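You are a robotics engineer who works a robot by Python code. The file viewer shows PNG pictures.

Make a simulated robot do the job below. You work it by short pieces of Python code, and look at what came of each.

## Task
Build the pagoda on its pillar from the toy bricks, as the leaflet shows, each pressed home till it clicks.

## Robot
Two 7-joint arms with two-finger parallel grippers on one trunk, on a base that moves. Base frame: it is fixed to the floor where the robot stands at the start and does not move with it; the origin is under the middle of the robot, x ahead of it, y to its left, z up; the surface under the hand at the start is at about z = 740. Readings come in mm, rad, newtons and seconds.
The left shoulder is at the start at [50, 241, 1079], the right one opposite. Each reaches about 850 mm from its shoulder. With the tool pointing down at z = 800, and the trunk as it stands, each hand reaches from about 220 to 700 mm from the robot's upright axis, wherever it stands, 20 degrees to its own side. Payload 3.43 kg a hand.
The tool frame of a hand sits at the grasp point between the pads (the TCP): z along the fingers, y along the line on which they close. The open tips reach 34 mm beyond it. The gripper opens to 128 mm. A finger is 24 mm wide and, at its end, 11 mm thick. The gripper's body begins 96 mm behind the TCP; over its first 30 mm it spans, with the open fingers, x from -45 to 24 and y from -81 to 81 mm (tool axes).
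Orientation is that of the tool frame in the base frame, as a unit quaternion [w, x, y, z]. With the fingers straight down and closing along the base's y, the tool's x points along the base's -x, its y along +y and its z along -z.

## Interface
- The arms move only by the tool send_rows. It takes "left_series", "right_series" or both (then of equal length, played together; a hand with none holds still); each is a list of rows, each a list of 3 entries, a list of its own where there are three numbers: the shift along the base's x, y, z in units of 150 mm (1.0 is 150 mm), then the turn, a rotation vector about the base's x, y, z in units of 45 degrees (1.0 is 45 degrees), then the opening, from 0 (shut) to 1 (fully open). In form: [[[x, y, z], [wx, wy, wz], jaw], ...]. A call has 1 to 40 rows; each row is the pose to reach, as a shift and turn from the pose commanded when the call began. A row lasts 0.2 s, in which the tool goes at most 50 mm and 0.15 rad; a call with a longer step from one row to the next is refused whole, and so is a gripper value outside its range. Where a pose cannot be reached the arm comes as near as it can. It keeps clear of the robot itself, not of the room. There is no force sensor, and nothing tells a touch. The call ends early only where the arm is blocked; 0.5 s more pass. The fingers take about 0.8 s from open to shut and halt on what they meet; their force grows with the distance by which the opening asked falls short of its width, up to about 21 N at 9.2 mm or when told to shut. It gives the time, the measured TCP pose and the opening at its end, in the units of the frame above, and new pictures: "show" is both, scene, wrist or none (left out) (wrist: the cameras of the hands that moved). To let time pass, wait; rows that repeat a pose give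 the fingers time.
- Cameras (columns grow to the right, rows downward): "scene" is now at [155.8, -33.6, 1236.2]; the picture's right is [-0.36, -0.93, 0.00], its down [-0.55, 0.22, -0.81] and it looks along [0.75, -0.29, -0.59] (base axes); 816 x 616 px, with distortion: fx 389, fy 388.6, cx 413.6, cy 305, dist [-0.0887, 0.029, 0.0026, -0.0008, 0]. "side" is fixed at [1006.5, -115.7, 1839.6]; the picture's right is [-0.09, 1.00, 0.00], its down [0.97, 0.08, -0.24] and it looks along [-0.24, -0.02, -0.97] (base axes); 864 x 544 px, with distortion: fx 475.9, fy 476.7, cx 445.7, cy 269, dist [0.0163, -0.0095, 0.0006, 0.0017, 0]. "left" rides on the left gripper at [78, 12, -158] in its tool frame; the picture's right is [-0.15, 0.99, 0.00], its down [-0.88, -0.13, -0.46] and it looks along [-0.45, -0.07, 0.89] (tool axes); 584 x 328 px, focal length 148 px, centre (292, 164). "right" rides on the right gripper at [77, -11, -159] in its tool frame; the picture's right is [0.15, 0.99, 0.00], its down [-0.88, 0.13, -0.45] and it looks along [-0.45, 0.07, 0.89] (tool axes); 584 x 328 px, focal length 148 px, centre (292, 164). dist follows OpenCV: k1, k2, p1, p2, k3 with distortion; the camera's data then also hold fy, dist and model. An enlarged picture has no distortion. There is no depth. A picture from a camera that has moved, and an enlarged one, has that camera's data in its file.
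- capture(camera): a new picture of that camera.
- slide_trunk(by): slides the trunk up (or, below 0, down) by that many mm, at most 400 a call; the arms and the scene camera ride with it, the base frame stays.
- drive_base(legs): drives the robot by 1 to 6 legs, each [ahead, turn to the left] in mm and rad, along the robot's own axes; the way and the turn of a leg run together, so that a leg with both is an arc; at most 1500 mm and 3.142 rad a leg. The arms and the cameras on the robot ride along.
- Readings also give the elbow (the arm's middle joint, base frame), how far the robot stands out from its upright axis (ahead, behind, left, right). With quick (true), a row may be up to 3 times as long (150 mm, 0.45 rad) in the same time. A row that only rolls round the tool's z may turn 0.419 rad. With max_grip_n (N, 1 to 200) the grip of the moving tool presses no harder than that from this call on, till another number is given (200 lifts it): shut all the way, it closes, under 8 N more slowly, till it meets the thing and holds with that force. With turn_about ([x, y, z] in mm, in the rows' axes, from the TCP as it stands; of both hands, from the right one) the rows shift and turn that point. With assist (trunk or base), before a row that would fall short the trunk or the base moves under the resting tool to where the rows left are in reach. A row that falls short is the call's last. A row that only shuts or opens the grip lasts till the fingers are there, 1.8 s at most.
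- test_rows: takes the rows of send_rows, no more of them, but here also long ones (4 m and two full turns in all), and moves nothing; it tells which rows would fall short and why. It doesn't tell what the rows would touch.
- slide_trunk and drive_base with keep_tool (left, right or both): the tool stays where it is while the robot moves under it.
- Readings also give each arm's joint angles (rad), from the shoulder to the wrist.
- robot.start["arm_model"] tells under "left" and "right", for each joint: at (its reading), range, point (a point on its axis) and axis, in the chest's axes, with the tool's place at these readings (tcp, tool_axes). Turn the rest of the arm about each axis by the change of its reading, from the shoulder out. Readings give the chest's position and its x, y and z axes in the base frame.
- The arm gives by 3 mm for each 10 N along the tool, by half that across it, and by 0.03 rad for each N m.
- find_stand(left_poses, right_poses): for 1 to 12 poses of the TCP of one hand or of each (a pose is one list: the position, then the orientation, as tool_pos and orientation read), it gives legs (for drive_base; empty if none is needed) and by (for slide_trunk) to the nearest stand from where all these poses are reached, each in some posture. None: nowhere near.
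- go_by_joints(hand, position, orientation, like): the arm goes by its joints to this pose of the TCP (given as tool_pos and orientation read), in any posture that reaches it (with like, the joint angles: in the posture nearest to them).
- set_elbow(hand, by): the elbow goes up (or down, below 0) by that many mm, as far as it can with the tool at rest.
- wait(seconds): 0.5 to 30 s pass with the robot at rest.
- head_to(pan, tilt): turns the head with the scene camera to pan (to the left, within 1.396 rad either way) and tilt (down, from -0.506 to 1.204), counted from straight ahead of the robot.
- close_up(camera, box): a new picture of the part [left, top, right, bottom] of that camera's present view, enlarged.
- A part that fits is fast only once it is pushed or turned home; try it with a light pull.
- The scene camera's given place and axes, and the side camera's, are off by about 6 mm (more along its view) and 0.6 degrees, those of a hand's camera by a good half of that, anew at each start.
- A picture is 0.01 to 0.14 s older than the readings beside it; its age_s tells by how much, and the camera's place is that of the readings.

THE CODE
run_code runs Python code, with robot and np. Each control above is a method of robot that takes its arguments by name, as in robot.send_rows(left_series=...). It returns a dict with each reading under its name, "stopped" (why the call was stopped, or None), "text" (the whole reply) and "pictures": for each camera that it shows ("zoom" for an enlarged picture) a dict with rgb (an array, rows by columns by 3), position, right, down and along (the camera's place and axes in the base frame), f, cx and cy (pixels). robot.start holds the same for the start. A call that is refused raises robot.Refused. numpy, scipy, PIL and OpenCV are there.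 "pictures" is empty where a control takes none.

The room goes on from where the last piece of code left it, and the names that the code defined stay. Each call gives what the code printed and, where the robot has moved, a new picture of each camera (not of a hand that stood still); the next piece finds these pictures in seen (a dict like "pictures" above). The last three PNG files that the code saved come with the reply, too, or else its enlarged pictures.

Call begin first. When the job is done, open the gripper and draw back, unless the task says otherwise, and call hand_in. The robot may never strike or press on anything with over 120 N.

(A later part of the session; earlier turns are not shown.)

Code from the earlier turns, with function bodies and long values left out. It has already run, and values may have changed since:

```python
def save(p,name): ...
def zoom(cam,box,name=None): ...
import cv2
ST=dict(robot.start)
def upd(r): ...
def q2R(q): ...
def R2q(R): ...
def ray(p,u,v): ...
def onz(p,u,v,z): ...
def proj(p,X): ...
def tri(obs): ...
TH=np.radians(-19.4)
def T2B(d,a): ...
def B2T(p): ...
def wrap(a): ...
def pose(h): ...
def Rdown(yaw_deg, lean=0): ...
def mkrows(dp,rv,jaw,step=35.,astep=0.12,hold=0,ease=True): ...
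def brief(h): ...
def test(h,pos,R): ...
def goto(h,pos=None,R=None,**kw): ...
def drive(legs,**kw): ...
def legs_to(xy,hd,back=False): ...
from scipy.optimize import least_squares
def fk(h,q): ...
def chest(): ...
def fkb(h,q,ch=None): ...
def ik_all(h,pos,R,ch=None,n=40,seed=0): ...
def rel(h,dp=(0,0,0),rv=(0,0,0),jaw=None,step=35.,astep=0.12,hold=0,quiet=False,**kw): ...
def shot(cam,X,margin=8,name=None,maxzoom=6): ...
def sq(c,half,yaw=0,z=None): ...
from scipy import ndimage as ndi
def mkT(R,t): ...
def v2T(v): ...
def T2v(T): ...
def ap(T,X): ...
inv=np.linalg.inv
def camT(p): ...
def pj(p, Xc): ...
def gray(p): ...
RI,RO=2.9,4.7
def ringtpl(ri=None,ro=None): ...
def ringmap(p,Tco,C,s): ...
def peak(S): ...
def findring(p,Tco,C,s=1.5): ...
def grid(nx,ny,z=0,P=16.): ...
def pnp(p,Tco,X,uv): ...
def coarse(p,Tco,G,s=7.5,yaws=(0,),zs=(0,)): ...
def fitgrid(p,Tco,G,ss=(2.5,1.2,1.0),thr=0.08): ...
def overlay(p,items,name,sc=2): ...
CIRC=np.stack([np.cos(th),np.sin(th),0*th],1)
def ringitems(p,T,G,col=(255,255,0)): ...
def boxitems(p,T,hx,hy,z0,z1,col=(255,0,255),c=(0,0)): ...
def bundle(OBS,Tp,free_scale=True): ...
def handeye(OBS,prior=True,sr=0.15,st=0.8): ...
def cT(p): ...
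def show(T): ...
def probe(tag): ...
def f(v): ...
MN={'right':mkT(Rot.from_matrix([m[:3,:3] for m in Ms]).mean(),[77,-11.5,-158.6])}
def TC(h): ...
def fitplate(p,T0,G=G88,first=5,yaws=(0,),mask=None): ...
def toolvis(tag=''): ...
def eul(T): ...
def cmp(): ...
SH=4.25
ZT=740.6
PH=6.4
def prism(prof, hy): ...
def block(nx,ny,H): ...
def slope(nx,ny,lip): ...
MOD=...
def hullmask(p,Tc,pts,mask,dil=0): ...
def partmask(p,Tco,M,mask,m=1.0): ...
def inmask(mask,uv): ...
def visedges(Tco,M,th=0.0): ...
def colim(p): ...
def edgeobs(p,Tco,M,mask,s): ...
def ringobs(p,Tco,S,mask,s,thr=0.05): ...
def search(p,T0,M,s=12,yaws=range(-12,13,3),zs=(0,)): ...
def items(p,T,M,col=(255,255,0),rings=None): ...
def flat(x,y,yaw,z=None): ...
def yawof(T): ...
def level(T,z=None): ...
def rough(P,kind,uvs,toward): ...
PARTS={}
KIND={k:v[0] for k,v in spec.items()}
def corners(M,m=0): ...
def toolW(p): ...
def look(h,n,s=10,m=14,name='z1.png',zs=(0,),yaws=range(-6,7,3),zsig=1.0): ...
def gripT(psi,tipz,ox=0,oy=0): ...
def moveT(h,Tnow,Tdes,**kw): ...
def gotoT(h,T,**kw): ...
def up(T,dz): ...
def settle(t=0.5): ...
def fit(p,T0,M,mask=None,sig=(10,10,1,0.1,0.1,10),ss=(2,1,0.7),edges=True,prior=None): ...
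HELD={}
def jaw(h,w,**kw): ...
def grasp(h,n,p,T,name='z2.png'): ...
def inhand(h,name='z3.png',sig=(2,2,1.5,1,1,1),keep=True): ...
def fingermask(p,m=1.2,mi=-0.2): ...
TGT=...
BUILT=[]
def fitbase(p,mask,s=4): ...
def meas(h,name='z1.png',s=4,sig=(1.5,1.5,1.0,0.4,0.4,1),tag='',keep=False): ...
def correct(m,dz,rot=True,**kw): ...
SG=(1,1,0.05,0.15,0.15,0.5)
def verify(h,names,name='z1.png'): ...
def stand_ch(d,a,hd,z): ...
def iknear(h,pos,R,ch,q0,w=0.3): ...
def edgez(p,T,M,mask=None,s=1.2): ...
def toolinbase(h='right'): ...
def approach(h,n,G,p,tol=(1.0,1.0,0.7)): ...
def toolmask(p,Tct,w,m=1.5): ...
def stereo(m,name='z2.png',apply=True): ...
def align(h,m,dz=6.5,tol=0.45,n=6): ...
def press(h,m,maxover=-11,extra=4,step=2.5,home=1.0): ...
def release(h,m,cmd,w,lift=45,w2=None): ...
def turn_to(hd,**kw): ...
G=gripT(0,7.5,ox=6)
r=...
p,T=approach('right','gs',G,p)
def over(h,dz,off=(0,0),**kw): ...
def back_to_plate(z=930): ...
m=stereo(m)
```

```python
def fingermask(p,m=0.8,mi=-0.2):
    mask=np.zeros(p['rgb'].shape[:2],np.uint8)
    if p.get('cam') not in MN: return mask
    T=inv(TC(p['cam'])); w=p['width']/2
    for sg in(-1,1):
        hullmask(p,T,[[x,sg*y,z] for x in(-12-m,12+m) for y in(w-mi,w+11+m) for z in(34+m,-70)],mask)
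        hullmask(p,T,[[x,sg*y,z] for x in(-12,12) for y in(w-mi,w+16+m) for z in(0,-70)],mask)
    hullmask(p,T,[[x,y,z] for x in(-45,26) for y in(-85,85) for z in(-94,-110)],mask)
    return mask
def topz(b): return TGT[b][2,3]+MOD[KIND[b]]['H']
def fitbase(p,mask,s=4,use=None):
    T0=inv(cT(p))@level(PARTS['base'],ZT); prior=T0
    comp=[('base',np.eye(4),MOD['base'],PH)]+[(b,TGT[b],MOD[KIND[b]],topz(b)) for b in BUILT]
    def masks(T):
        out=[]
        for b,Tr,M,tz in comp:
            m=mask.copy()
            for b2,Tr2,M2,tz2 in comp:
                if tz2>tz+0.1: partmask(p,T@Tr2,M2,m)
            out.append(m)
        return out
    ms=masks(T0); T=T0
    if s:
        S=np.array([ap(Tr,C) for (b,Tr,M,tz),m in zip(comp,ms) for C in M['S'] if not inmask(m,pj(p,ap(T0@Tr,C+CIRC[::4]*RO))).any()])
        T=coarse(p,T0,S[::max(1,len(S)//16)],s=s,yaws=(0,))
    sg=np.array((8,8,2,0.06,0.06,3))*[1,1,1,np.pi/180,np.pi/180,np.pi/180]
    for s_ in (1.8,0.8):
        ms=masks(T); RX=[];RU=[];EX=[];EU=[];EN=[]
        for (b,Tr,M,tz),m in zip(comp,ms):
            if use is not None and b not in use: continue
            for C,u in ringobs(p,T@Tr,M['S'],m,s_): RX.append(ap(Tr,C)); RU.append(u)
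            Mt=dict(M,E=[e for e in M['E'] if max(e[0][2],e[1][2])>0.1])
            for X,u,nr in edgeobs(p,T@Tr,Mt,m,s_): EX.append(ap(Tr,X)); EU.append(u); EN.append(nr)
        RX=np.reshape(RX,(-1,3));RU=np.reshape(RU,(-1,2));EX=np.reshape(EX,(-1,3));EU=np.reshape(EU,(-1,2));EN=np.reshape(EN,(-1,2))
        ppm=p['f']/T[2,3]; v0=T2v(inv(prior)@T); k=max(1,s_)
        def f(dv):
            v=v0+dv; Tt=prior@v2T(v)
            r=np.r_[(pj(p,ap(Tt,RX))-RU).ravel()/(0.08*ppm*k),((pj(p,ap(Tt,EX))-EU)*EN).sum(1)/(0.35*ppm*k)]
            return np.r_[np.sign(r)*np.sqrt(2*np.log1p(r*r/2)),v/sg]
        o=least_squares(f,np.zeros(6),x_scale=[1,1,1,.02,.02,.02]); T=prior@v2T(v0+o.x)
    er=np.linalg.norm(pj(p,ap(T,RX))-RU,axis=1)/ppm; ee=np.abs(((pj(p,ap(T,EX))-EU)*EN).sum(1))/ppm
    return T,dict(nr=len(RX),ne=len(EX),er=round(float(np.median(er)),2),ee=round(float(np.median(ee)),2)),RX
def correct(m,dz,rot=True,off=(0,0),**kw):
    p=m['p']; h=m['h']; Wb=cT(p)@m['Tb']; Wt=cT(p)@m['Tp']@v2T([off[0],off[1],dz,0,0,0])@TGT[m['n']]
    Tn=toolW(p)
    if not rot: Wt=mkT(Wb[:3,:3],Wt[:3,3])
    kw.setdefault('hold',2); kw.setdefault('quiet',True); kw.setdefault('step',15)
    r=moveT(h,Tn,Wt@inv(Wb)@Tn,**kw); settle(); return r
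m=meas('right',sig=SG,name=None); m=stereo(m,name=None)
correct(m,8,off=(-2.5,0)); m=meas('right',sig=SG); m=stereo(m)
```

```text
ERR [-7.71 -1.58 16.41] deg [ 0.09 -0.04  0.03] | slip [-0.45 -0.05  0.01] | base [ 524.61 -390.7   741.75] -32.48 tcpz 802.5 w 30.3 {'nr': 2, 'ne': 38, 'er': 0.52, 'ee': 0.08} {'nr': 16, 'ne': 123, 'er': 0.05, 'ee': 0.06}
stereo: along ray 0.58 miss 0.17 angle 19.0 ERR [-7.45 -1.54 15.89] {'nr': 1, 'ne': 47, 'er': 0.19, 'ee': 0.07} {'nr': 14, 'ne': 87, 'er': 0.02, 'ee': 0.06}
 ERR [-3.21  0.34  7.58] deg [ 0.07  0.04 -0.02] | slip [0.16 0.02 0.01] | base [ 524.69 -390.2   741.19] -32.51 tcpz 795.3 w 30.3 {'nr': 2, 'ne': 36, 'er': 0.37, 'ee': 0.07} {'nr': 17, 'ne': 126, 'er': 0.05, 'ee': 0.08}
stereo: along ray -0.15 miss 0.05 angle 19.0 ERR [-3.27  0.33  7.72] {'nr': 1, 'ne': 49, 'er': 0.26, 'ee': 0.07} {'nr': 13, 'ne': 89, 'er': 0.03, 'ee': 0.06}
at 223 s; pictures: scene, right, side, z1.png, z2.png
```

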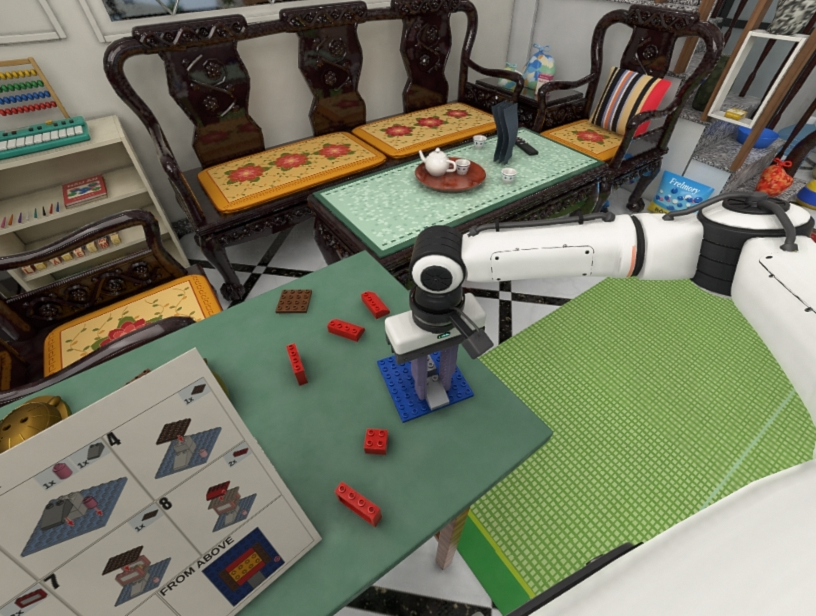

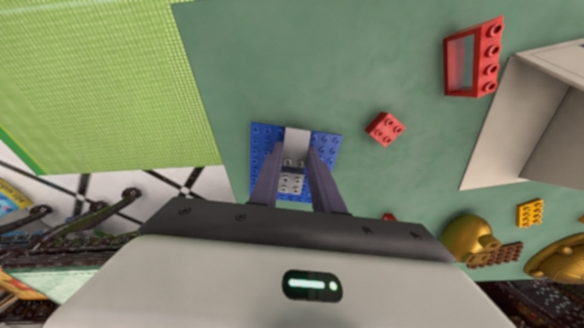

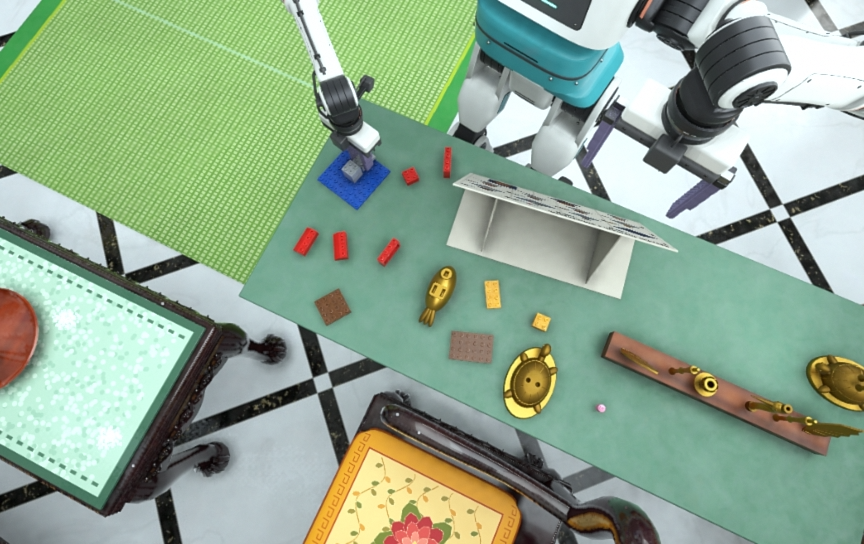

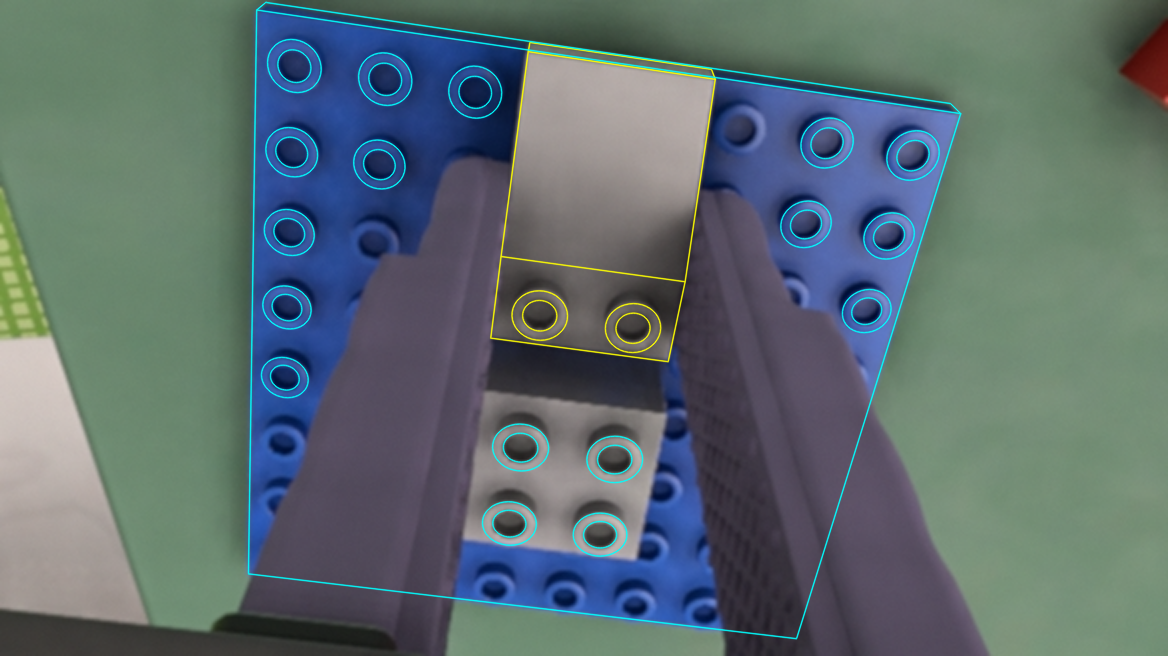

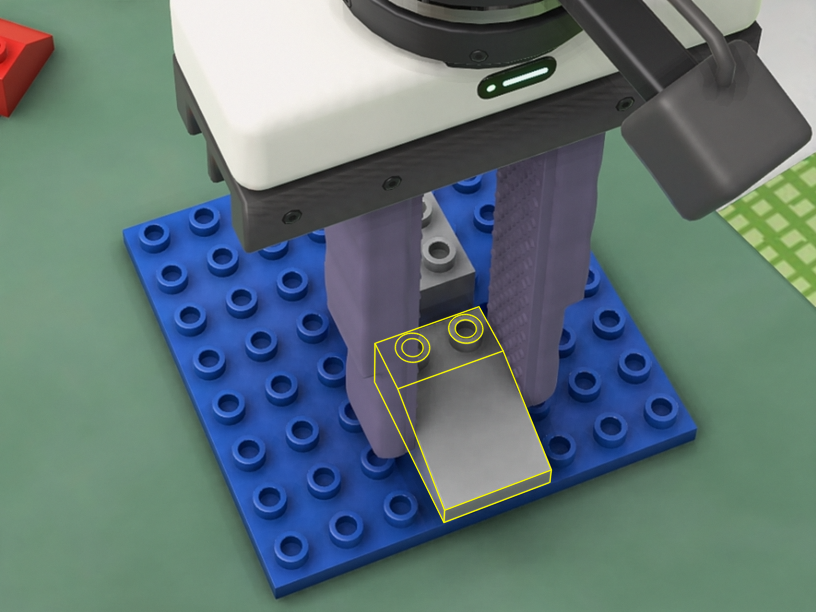

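```python
m=align('right',m,tol=0.5)
m,cmd=press('right',m,maxover=-12.5)
print(cmd)
h1=shot('scene',ap(PARTS['base'],corners(MOD['base'])),name='z2.png')
```

```text
ERR [0.27 0.32 7.59] deg [ 0.08  0.15 -0.01] | slip [0.04 0.   0.01] | base [ 524.87 -390.44  741.23] -32.47 tcpz 794.7 w 30.3 {'nr': 2, 'ne': 37, 'er': 0.38, 'ee': 0.1} {'nr': 18, 'ne': 127, 'er': 0.05, 'ee': 0.07}
cmd 2.8 ERR [-0.02  0.07  3.9 ] deg [0.16 0.02 0.01] | slip [-0.01 -0.    0.01] | base [ 525.16 -390.47  741.22] -32.32 tcpz 791.5 w 30.3 {'nr': 2, 'ne': 37, 'er': 0.39, 'ee': 0.06} {'nr': 17, 'ne': 122, 'er': 0.05, 'ee': 0.06}
cmd 0.3 ERR [-0.    0.08  3.73] deg [ 0.04 -0.04  0.02] | slip [-0.02  0.01  0.02] | base [ 524.2 -390.8  741. ] -32.52 tcpz 791.3 w 30.3 {'nr': 2, 'ne': 36, 'er': 0.38, 'ee': 0.06} {'nr': 17, 'ne': 121, 'er': 0.07, 'ee': 0.06}
cmd -2.2 ERR [-0.01  0.09  3.57] deg [0.02 0.   0.05] | slip [-0.02  0.    0.01] | base [ 524.24 -390.84  740.9 ] -32.52 tcpz 791.1 w 30.3 {'nr': 2, 'ne': 36, 'er': 0.41, 'ee': 0.07} {'nr': 17, 'ne': 119, 'er': 0.05, 'ee': 0.06}
cmd -4.7 ERR [-0.    0.09  3.33] deg [ 0.12 -0.06  0.07] | slip [-0.01  0.01  0.02] | base [ 524.24 -390.81  740.96] -32.52 tcpz 790.4 w 30.3 {'nr': 2, 'ne': 38, 'er': 0.43, 'ee': 0.08} {'nr': 17, 'ne': 122, 'er': 0.06, 'ee': 0.06}
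cmd -7.2 ERR [-0.    0.09  0.54] deg [ 0.    0.08 -0.02] | slip [ 0.02 -0.01  0.02] | base [ 525.61 -390.7   740.95] -32.42 tcpz 787.2 w 30.3 {'nr': 2, 'ne': 35, 'er': 0.35, 'ee': 0.1} {'nr': 17, 'ne': 119, 'er': 0.06, 'ee': 0.05}
cmd -11.2 ERR [0.01 0.11 0.53] deg [0.01 0.04 0.02] | slip [0.01 0.01 0.02] | base [ 525.62 -390.64  740.93] -32.44 tcpz 787.2 w 30.3 {'nr': 2, 'ne': 36, 'er': 0.35, 'ee': 0.11} {'nr': 17, 'ne': 120, 'er': 0.05, 'ee': 0.06}
-11.2
at 232 s; pictures: scene, right, side, z1.png, z2.png
```

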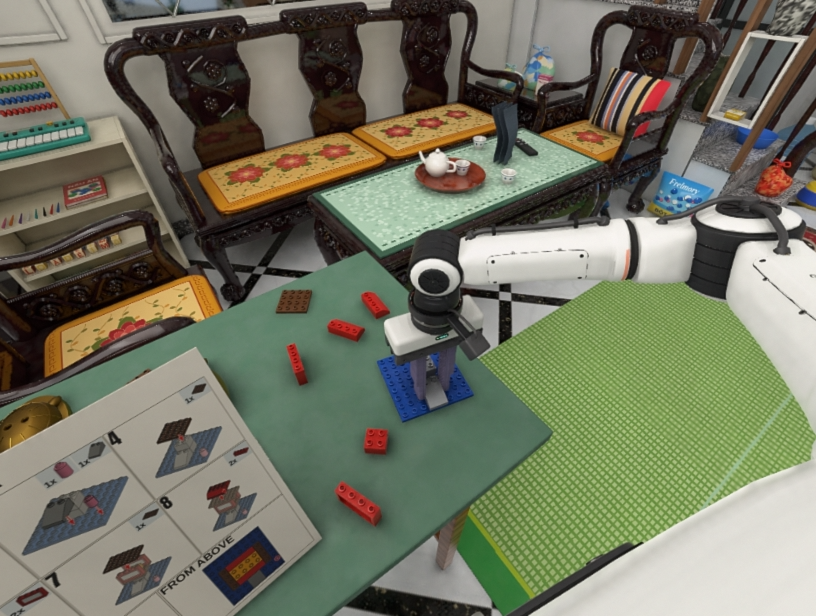

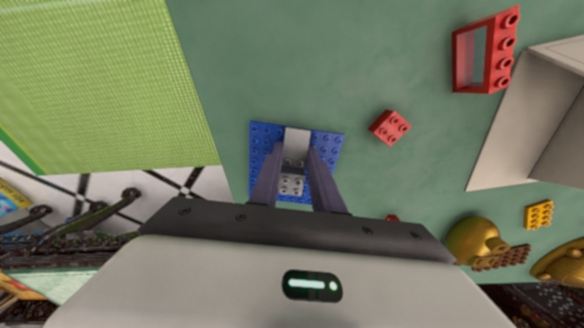

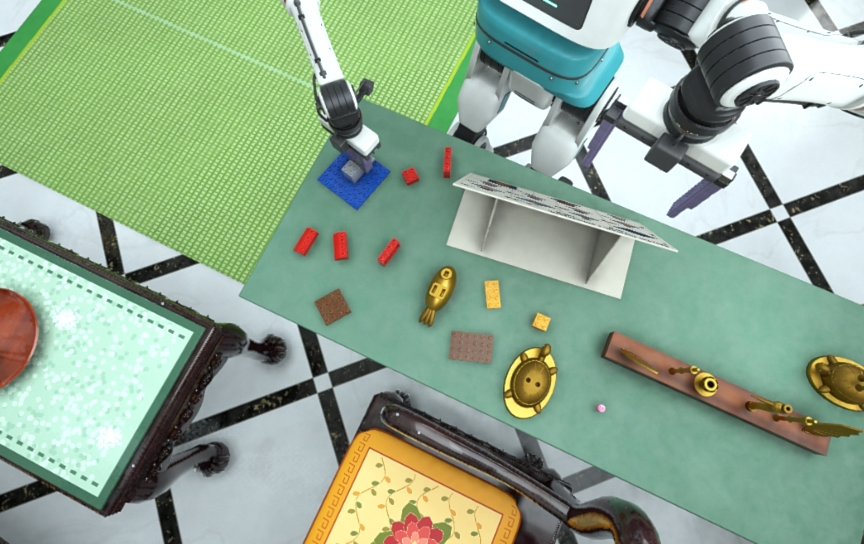

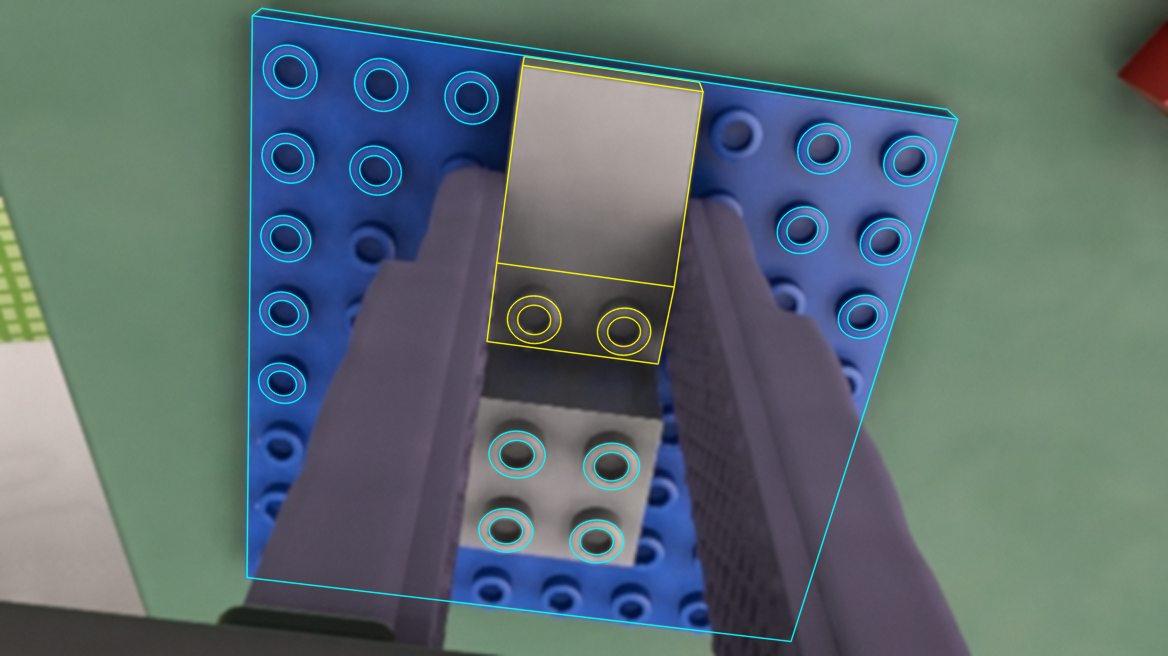

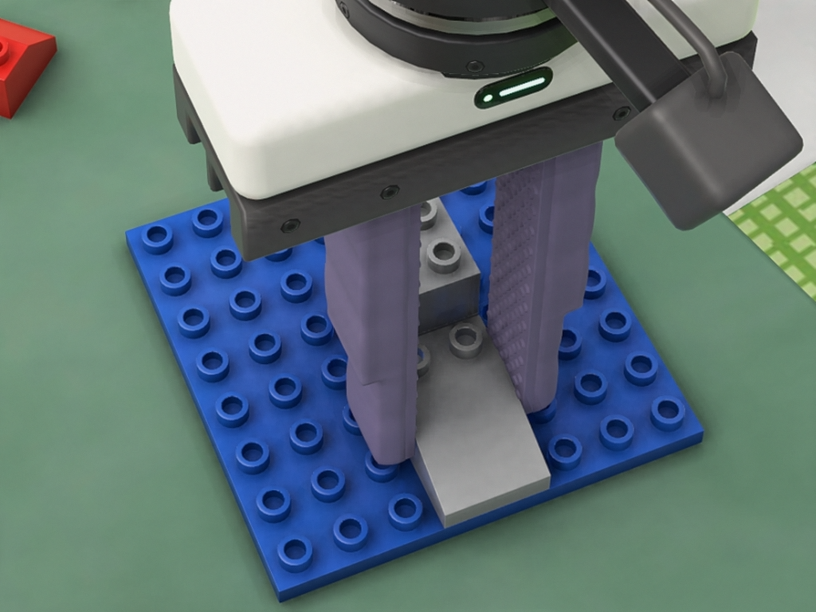

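```python
def verify(h,names,name='z1.png',sc=1):
    pts=np.vstack([ap(PARTS['base'],corners(MOD['base']))]+[ap(PARTS['base']@TGT[n],corners(MOD[KIND[n]])) for n in names])
    p=shot(h,pts,margin=1)
    if h=='right': fm=fingermask(p,mi=1.2)
    else:
        P,R=pose('right'); fm=toolmask(p,inv(cT(p))@mkT(R,P),ST['right_width'],4) if h=='scene' else np.zeros(p['rgb'].shape[:2],np.uint8)
    Tp_,ip,RX=fitbase(p,fm,4 if h=='right' else 7,use=['base'])
    if h=='right': PARTS['base']=cT(p)@Tp_
    print('base',show(cT(p)@Tp_),ip); it=[]
    for n in names:
        M=MOD[KIND[n]]; m=fm.copy()
        for b in BUILT:
            if b!=n and topz(b)>topz(n)+0.1: partmask(p,Tp_@TGT[b],MOD[KIND[b]],m)
        Mt=dict(M,E=[e for e in M['E'] if max(e[0][2],e[1][2])>0.1])
        T,info,_=fit(p,Tp_@TGT[n],Mt,mask=m,sig=(0.02,0.02,3,0.05,0.05,0.05),ss=(2.4,1.6,0.8))
        E=inv(Tp_@TGT[n])@T
        rz=[]
        for C,u in ringobs(p,T,M['S'],m,1.2):
            u0=pj(p,ap(Tp_@TGT[n],C)); k=pj(p,ap(Tp_@TGT[n],C+[0,0,1.]))-u0; rz.append(round(float((u-u0)@k/(k@k)),1))
        print('  ',n,'height over seat',E[2,3].round(2),info,'studs',rz); it+=items(p,Tp_@TGT[n],M,rings=[])
    if name: overlay(p,it,name,sc=sc)
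    return p,Tp_
release('right',m,cmd,48,lift=70)
goto('right',np.r_[T2B(290,150),930],quiet=True); settle()
_=verify('scene',['g2','gs'],'z2.png')
edgez(_[0],_[1]@TGT['gs'],MOD['gs'],s=2)
```

```text
width 47.7 None
base [ 524.45 -389.51  740.74] eul [  0.01  -0.   -32.36] {'nr': 43, 'ne': 143, 'er': 0.02, 'ee': 0.04}
   g2 height over seat 0.15 {'nr': 4, 'ne': 56, 'er': 0.05, 'ee': 0.04} studs [0.1, 0.1, 0.2, 0.1]
   gs height over seat 0.8 {'nr': 0, 'ne': 57, 'er': None, 'ee': 0.08} studs []
   edge [ 0.  15.8  0. ] dz 0.71 n 16
   edge [-23.8   0.    0. ] dz 0.48 n 11
   edge [ 15.9 -15.8  19.2] dz 0.14 n 5
   edge [15.9 15.8 19.2] dz 0.15 n 5
   edge [23.8  0.  19.2] dz -0.11 n 6
   edge [ 8.   0.  19.2] dz 3.64 n 10
   edge [-23.8   0.    6.4] dz 0.97 n 11
at 237 s; pictures: scene, right, side, z2.png
```

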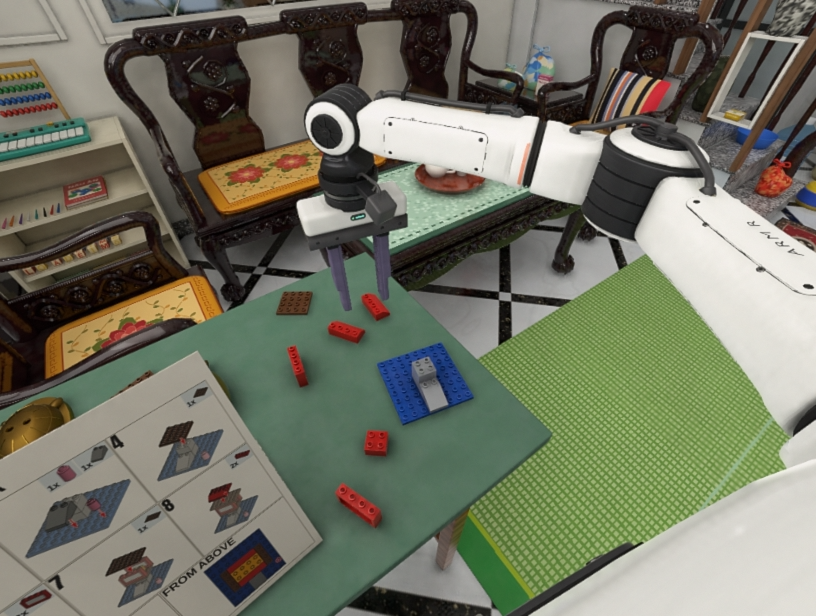

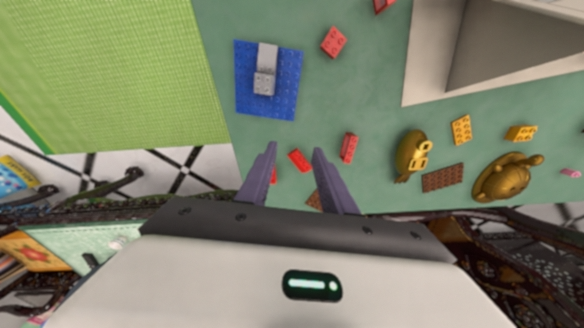

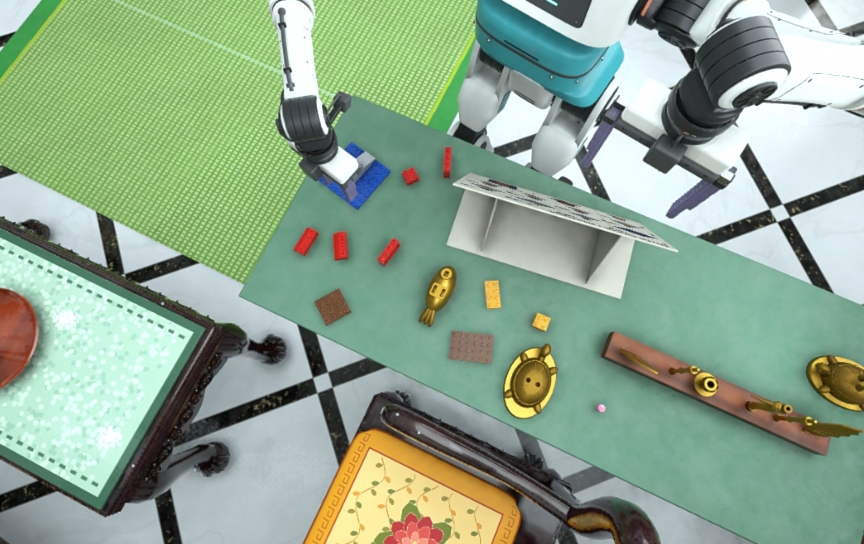

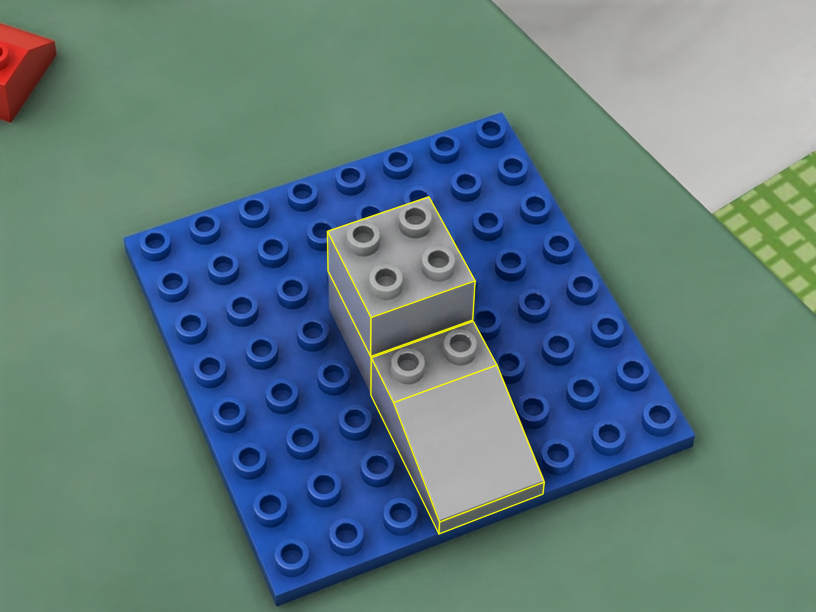

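```python
MOD['gs']=slope(3,2,7.1); MOD['rs']=slope(2,4,7.1)
def R2B(x,y):
    bx,by,t=ST['robot x, y, heading']; return np.array([bx+x*np.cos(t)-y*np.sin(t),by+x*np.sin(t)+y*np.cos(t)])
def hdg(): return np.degrees(ST['robot x, y, heading'][2])
r=upd(robot.slide_trunk(by=45)); print(ST['chest position'],ST['trunk travel left (down, up)'])
goto('right',np.r_[T2B(230,100),1040],quiet=True)
print(test('right',np.r_[R2B(330,-560),1080],Rdown(hdg()-45))['text'])
r=goto('right',np.r_[R2B(330,-560),1080],Rdown(hdg()-45)); print(ST['right_joint angles'])
ch=stand_ch(-236,570,90,1205)
for z in (1080,900,782):
    q,e,pts=iknear('right',np.r_[PARTS['pink'][:2,3],z],Rdown(25),ch,ST['right_joint angles']); print(z,q,round(e,1),B2T(pts[3]),pts[3][2])
```

```text
[211.8, 39.6, 1208.1] [-380.0, 21.0]
every row is in reach
right p=[ 224.4 -607.8 1081.9] yaw=-74.31 zaxis=[ 0.25 -0.05] w=47.7 elbow=[-19.4, -467.3, 1213.3] chestz=1205.8 stop=None
[1.676, 1.632, -1.309, 1.676, 1.606, -1.934, 0.833]
1080 [ 1.68  1.65 -1.27  1.16  1.39 -1.94  0.27] 0.0 [315.72 612.85] 1210.2541600241902
900 [ 1.45  1.7  -1.71  1.21  1.68 -1.33  0.29] 0.0 [315.18 599.71] 1204.7331097224467
782 [ 1.06  1.51 -1.77  1.01  1.97 -0.96  0.18] 0.0 [313.39 651.86] 1182.499775793128
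at 242 s; pictures: scene, right, left, side
```

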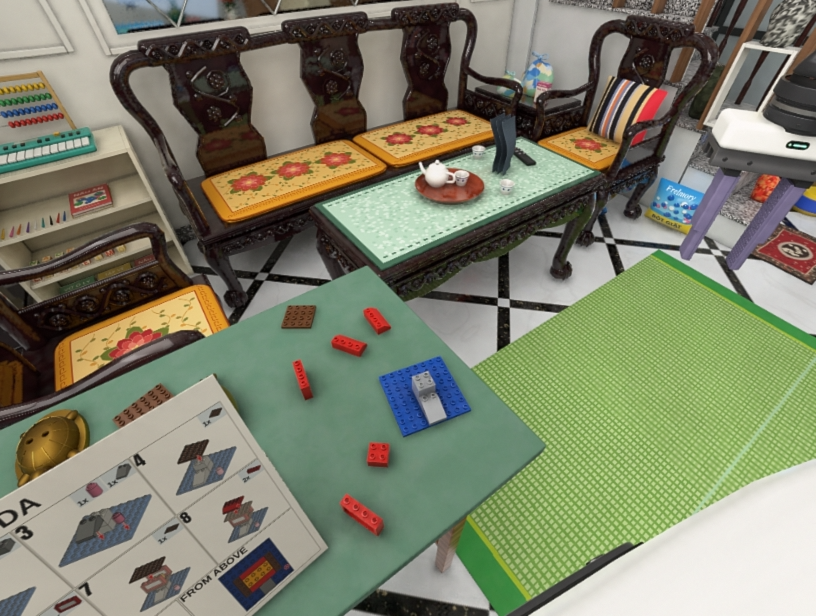

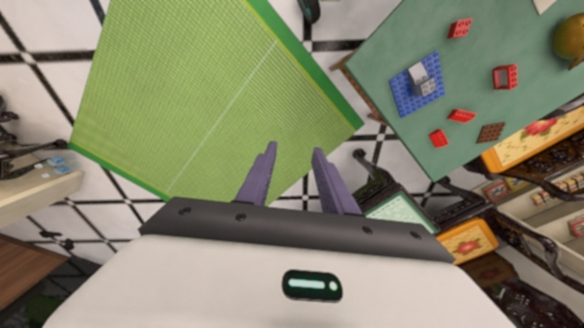

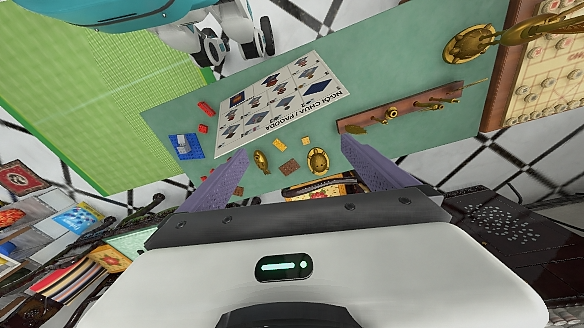

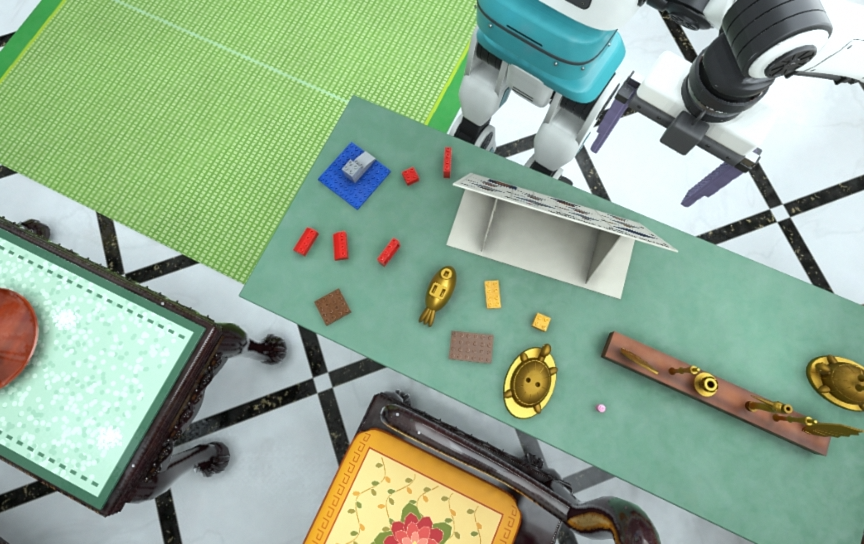

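```python
r=turn_to(90)
d,a=B2T(ST['robot x, y, heading'])
r=drive([[575-a,0]]); print(brief('right'),B2T(ST['right_tool_pos']))
upd(robot.head_to(pan=-0.8,tilt=0.6)); settle()
pz=shot('right',[np.r_[T2B(d,a),760] for d in(250,560) for a in(620,1100)],name='z1.png')
sz=zoom('side',[560,290,864,481],'z2.png')
```

```text
base [207.6, 42.6, 1.21] table coords [-240.48  404.7 ] hd rel 88.7 None 247.1
base [272.3, 194.7, 1.214] table coords [-229.97  569.65] hd rel 89.0 None 248.8
right p=[ 907.9  310.4 1082.3] yaw=24.49 zaxis=[0.11 0.02] w=47.7 elbow=[804.3, 51.4, 1210.9] chestz=1205.7 stop=None [331.11 889.91]
at 251 s; pictures: scene, right, left, side, z1.png, z2.png
```

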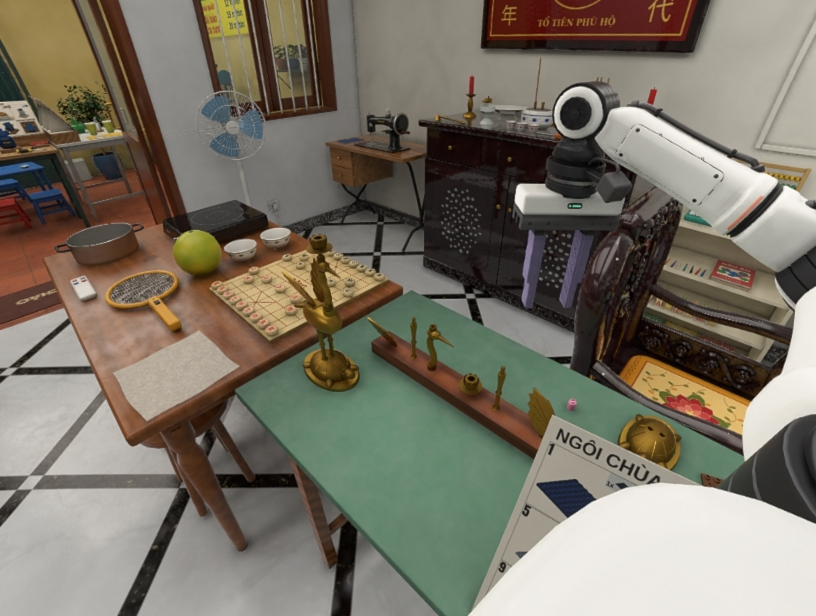

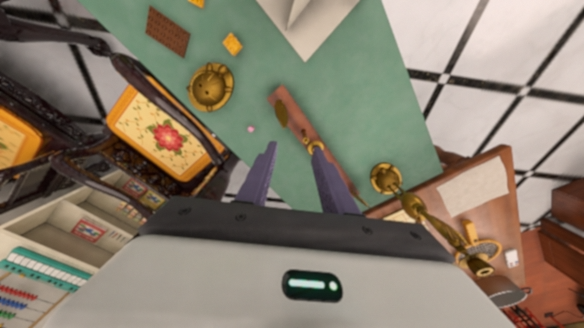

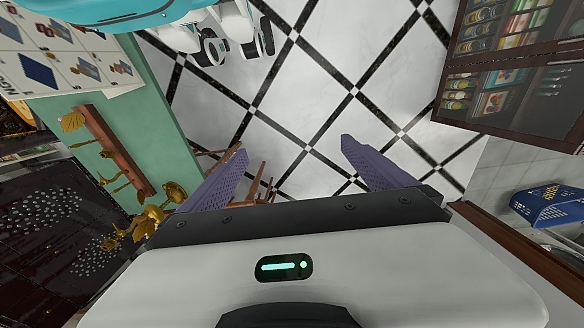

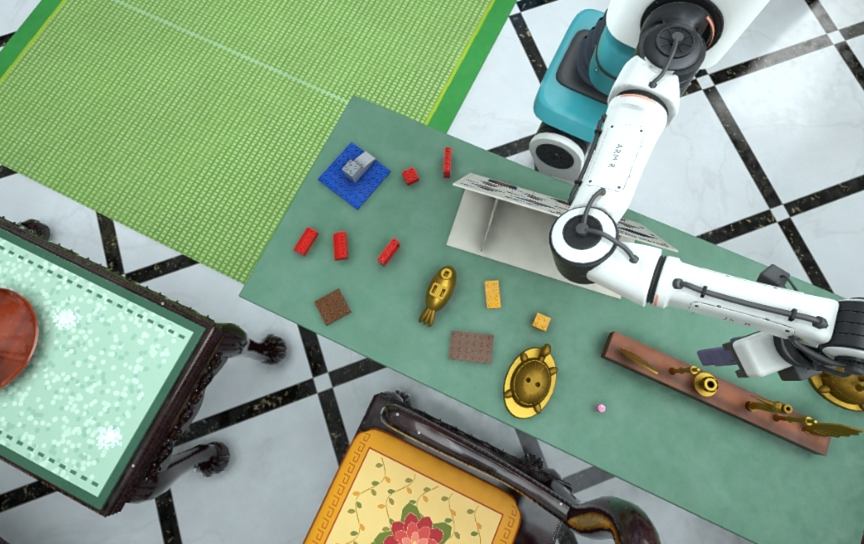

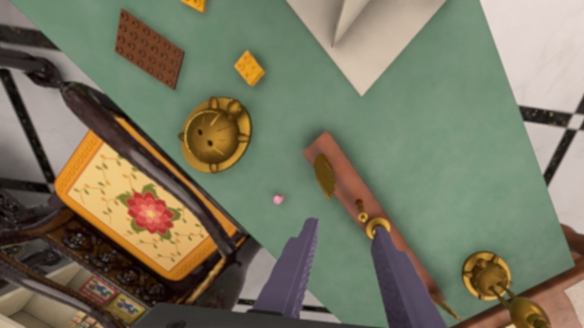

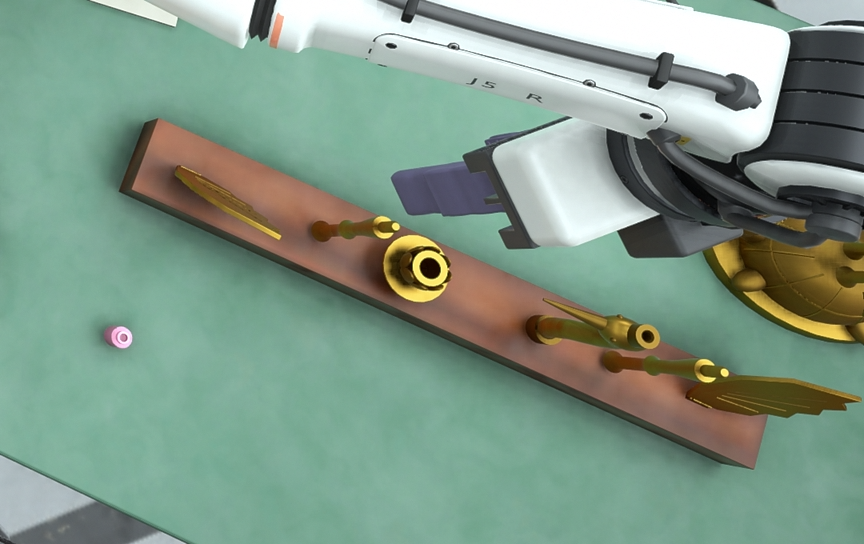

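```python
X,e=tri([(seen['scene'],535,388),(sz,280,237)]); print('wing top',B2T(X),X[2],e)
X,e=tri([(seen['scene'],502,367),(sz,397,227)]); print('leg top',B2T(X),X[2],e)
r=goto('right',np.r_[PARTS['pink'][:2,3],1040],Rdown(10),jaw=44/128)
PARTS['pink']=flat(PARTS['pink'][0,3],PARTS['pink'][1,3],10)
G=gripT(0,7.5)
if not r['short']:
    r=gotoT('right',up(PARTS['pink']@G,110)); r=gotoT('right',up(PARTS['pink']@G,60),hold=2); settle()
    print(ST['right_joint angles'],B2T(ST['right_elbow']))
    p,T=look('right','pink',s=14,m=25,yaws=(0,),zsig=0.01); print('tool in part',show(inv(PARTS['pink'])@toolW(p)))
```

```text
wing top [364.85 894.58] 833.0890018982882 [11.8, 11.8]
leg top [333.37 952.74] 871.1046961159077 [10.9, 10.9]
right p=[1028.8  223.1 1040.8] yaw=10.44 zaxis=[-0.12  0.1 ] w=43.4 elbow=[798.1, 40.5, 1211.4] chestz=1205.7 stop=None
right p=[1029.2  218.2  892.6] yaw=9.87 zaxis=[-0.23 -0.02] w=43.4 elbow=[802.2, 40.2, 1206.7] chestz=1205.7 stop=None
right p=[1026.9  221.1  841. ] yaw=9.98 zaxis=[0.23 0.02] w=43.4 elbow=[805.4, 56.5, 1198.4] chestz=1205.7 stop=None
[1.241, 1.609, -1.73, 1.166, 1.787, -1.127, 0.545] [321.45 616.26]
pink [1019.    216.83  740.6 ] eul [-0.  0. 10.] {'nr': 1, 'ne': 0, 'er': 0.0, 'ee': None}
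tool in part [  7.22   2.1  101.33] eul [ 179.96    0.32 -179.94]
at 255 s; pictures: scene, right, side, z1.png
```

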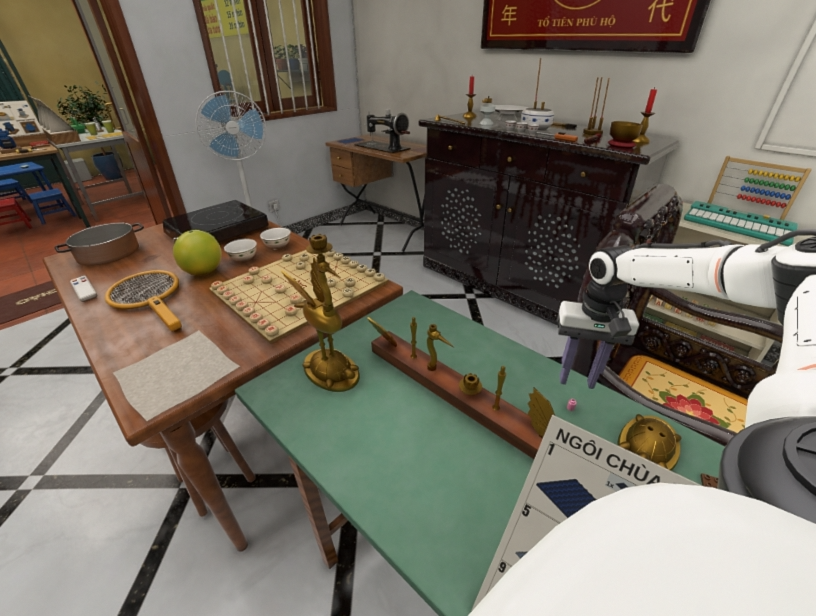

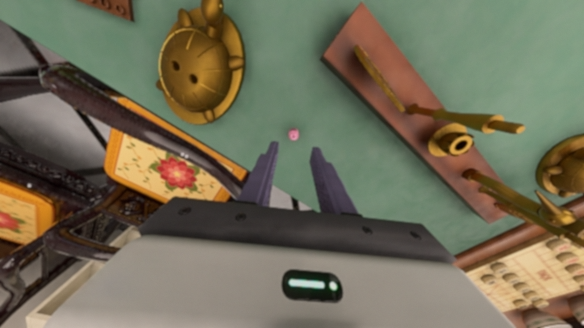

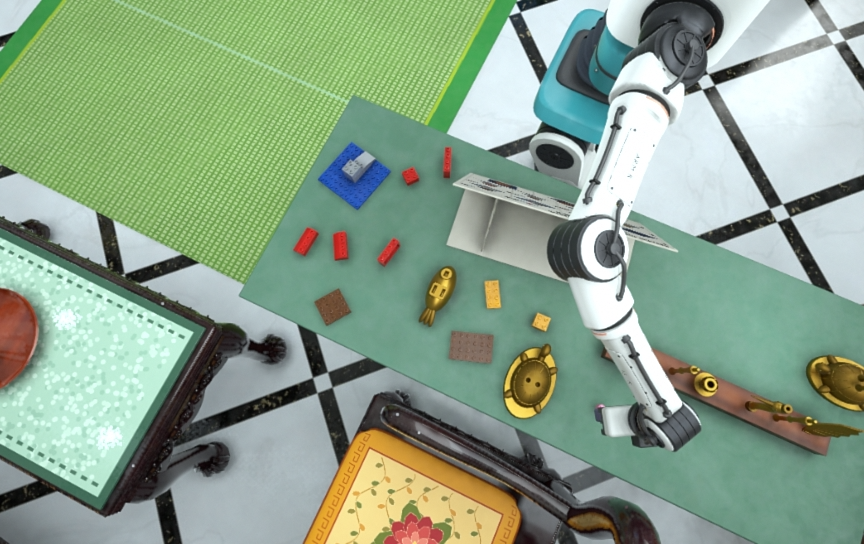

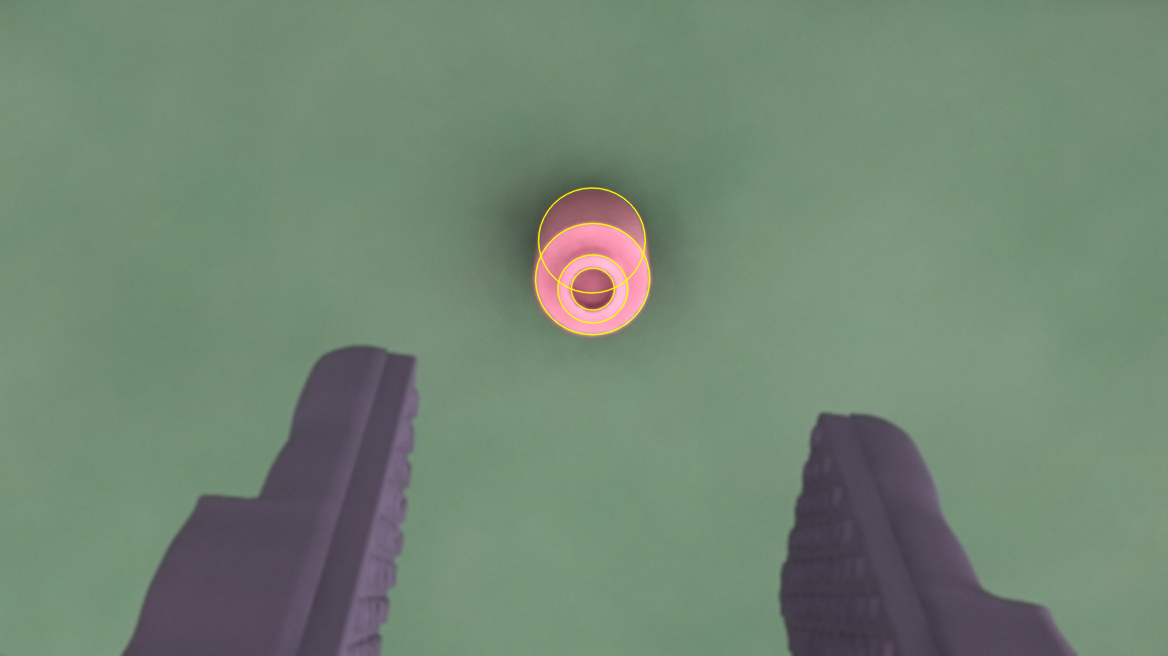

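```python
_edgeobs0=edgeobs
def edgeobs(p,Tco,M,mask,s):
    if not M.get('round'): return _edgeobs0(p,Tco,M,mask,s)
    im=colim(p); m2=mask.copy(); out=[]; c=inv(Tco)[:3,3]; ppm=p['f']/Tco[2,3]
    for C in M['S']: hullmask(p,Tco,np.vstack([C+CIRC[::2]*(RO+0.6)+[0,0,0.5],C+CIRC[::2]*(RO+0.6)-[0,0,SH]]),m2)
    cd=c[:2]/np.linalg.norm(c[:2])
    for z in (0,M['H']):
        for e in CIRC[::2]:
            k=e[:2]@cd
            if z==0 and k<0.35: continue
            if z>0 and 0<k<0.45: continue
            X=e*M['hx']+[0,0,z]; u=pj(p,ap(Tco,X)); d=pj(p,ap(Tco,X+0.1*np.array([-e[1],e[0],0])))-u; d/=np.linalg.norm(d); nr=np.array([-d[1],d[0]])
            if inmask(m2,np.array([u,u+nr*1.5,u-nr*1.5])).any(): continue
            ts=np.arange(-s*ppm-1,s*ppm+1.01,0.25); g=u+ts[:,None,None]*nr+np.linspace(-1,1,5)[None,:,None]*d*0.5*ppm
            pr=cv2.remap(im,g[...,0].astype(np.float32),g[...,1].astype(np.float32),cv2.INTER_LINEAR,borderMode=cv2.BORDER_REPLICATE).mean(1)
            gr=np.linalg.norm(ndi.gaussian_filter1d(pr,3,axis=0,order=1,mode='nearest'),axis=1)*4; k=gr.argmax()
            if k<4 or k>len(gr)-5 or gr[k]<3.5: continue
            out.append((X,u+nr*(ts[k]+0.25*0.5*(gr[k-1]-gr[k+1])/(gr[k-1]-2*gr[k]+gr[k+1]-1e-9)),nr))
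    return out
MOD['pink']['round']=True
p,T=approach('right','pink',G,p)
grasp('right','pink',p,T)
rel('right',[0,0,60],step=20); settle()
q,T1=inhand('right',sig=(1,1,0.3,0.5,0.5,0.01))
```

```text
pink [1017.09  215.79  740.12] eul [-0.   -0.04 10.  ] {'nr': 1, 'ne': 24, 'er': 0.01, 'ee': 0.07}
  grip err (tool axes) [ -1.79   2.09 -10.04] eul [0.21 0.35 0.1 ]
pink [1017.66  216.84  739.74] eul [ 0.   -0.05 10.  ] {'nr': 1, 'ne': 23, 'er': 0.01, 'ee': 0.09}
  grip err (tool axes) [ 1.92 -0.86 -2.  ] eul [ 0.04 -0.21  0.06]
pink [1017.39  216.57  740.23] eul [ 0.01 -0.04 10.  ] {'nr': 1, 'ne': 23, 'er': 0.01, 'ee': 0.07}
  grip err (tool axes) [ 0.2   0.65 -0.88] eul [-0.06 -0.18  0.11]
pink [1016.97  216.89  739.41] eul [ 0.01 -0.05 10.  ] {'nr': 1, 'ne': 23, 'er': 0.01, 'ee': 0.11}
  grip err (tool axes) [-0.89 -0.93  1.18] eul [0.06 0.32 0.09]
width 14.7 None
in tool [ 0.45  0.18 40.46] eul [-179.88    0.36  179.91] {'nr': 1, 'ne': 16, 'er': 0.47, 'ee': 0.09} w 14.7
right p=[1021.3  216.   839.8] yaw=9.87 zaxis=[-0.1  -0.12] w=14.7 elbow=[803.1, 47.1, 1197.2] chestz=1205.7 stop=None
in tool [ 0.38  0.38 40.54] eul [-179.85    0.67  179.91] {'nr': 1, 'ne': 15, 'er': 0.08, 'ee': 0.07} w 14.7
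at 265 s; pictures: scene, right, side, z1.png, z2.png, z3.png
```

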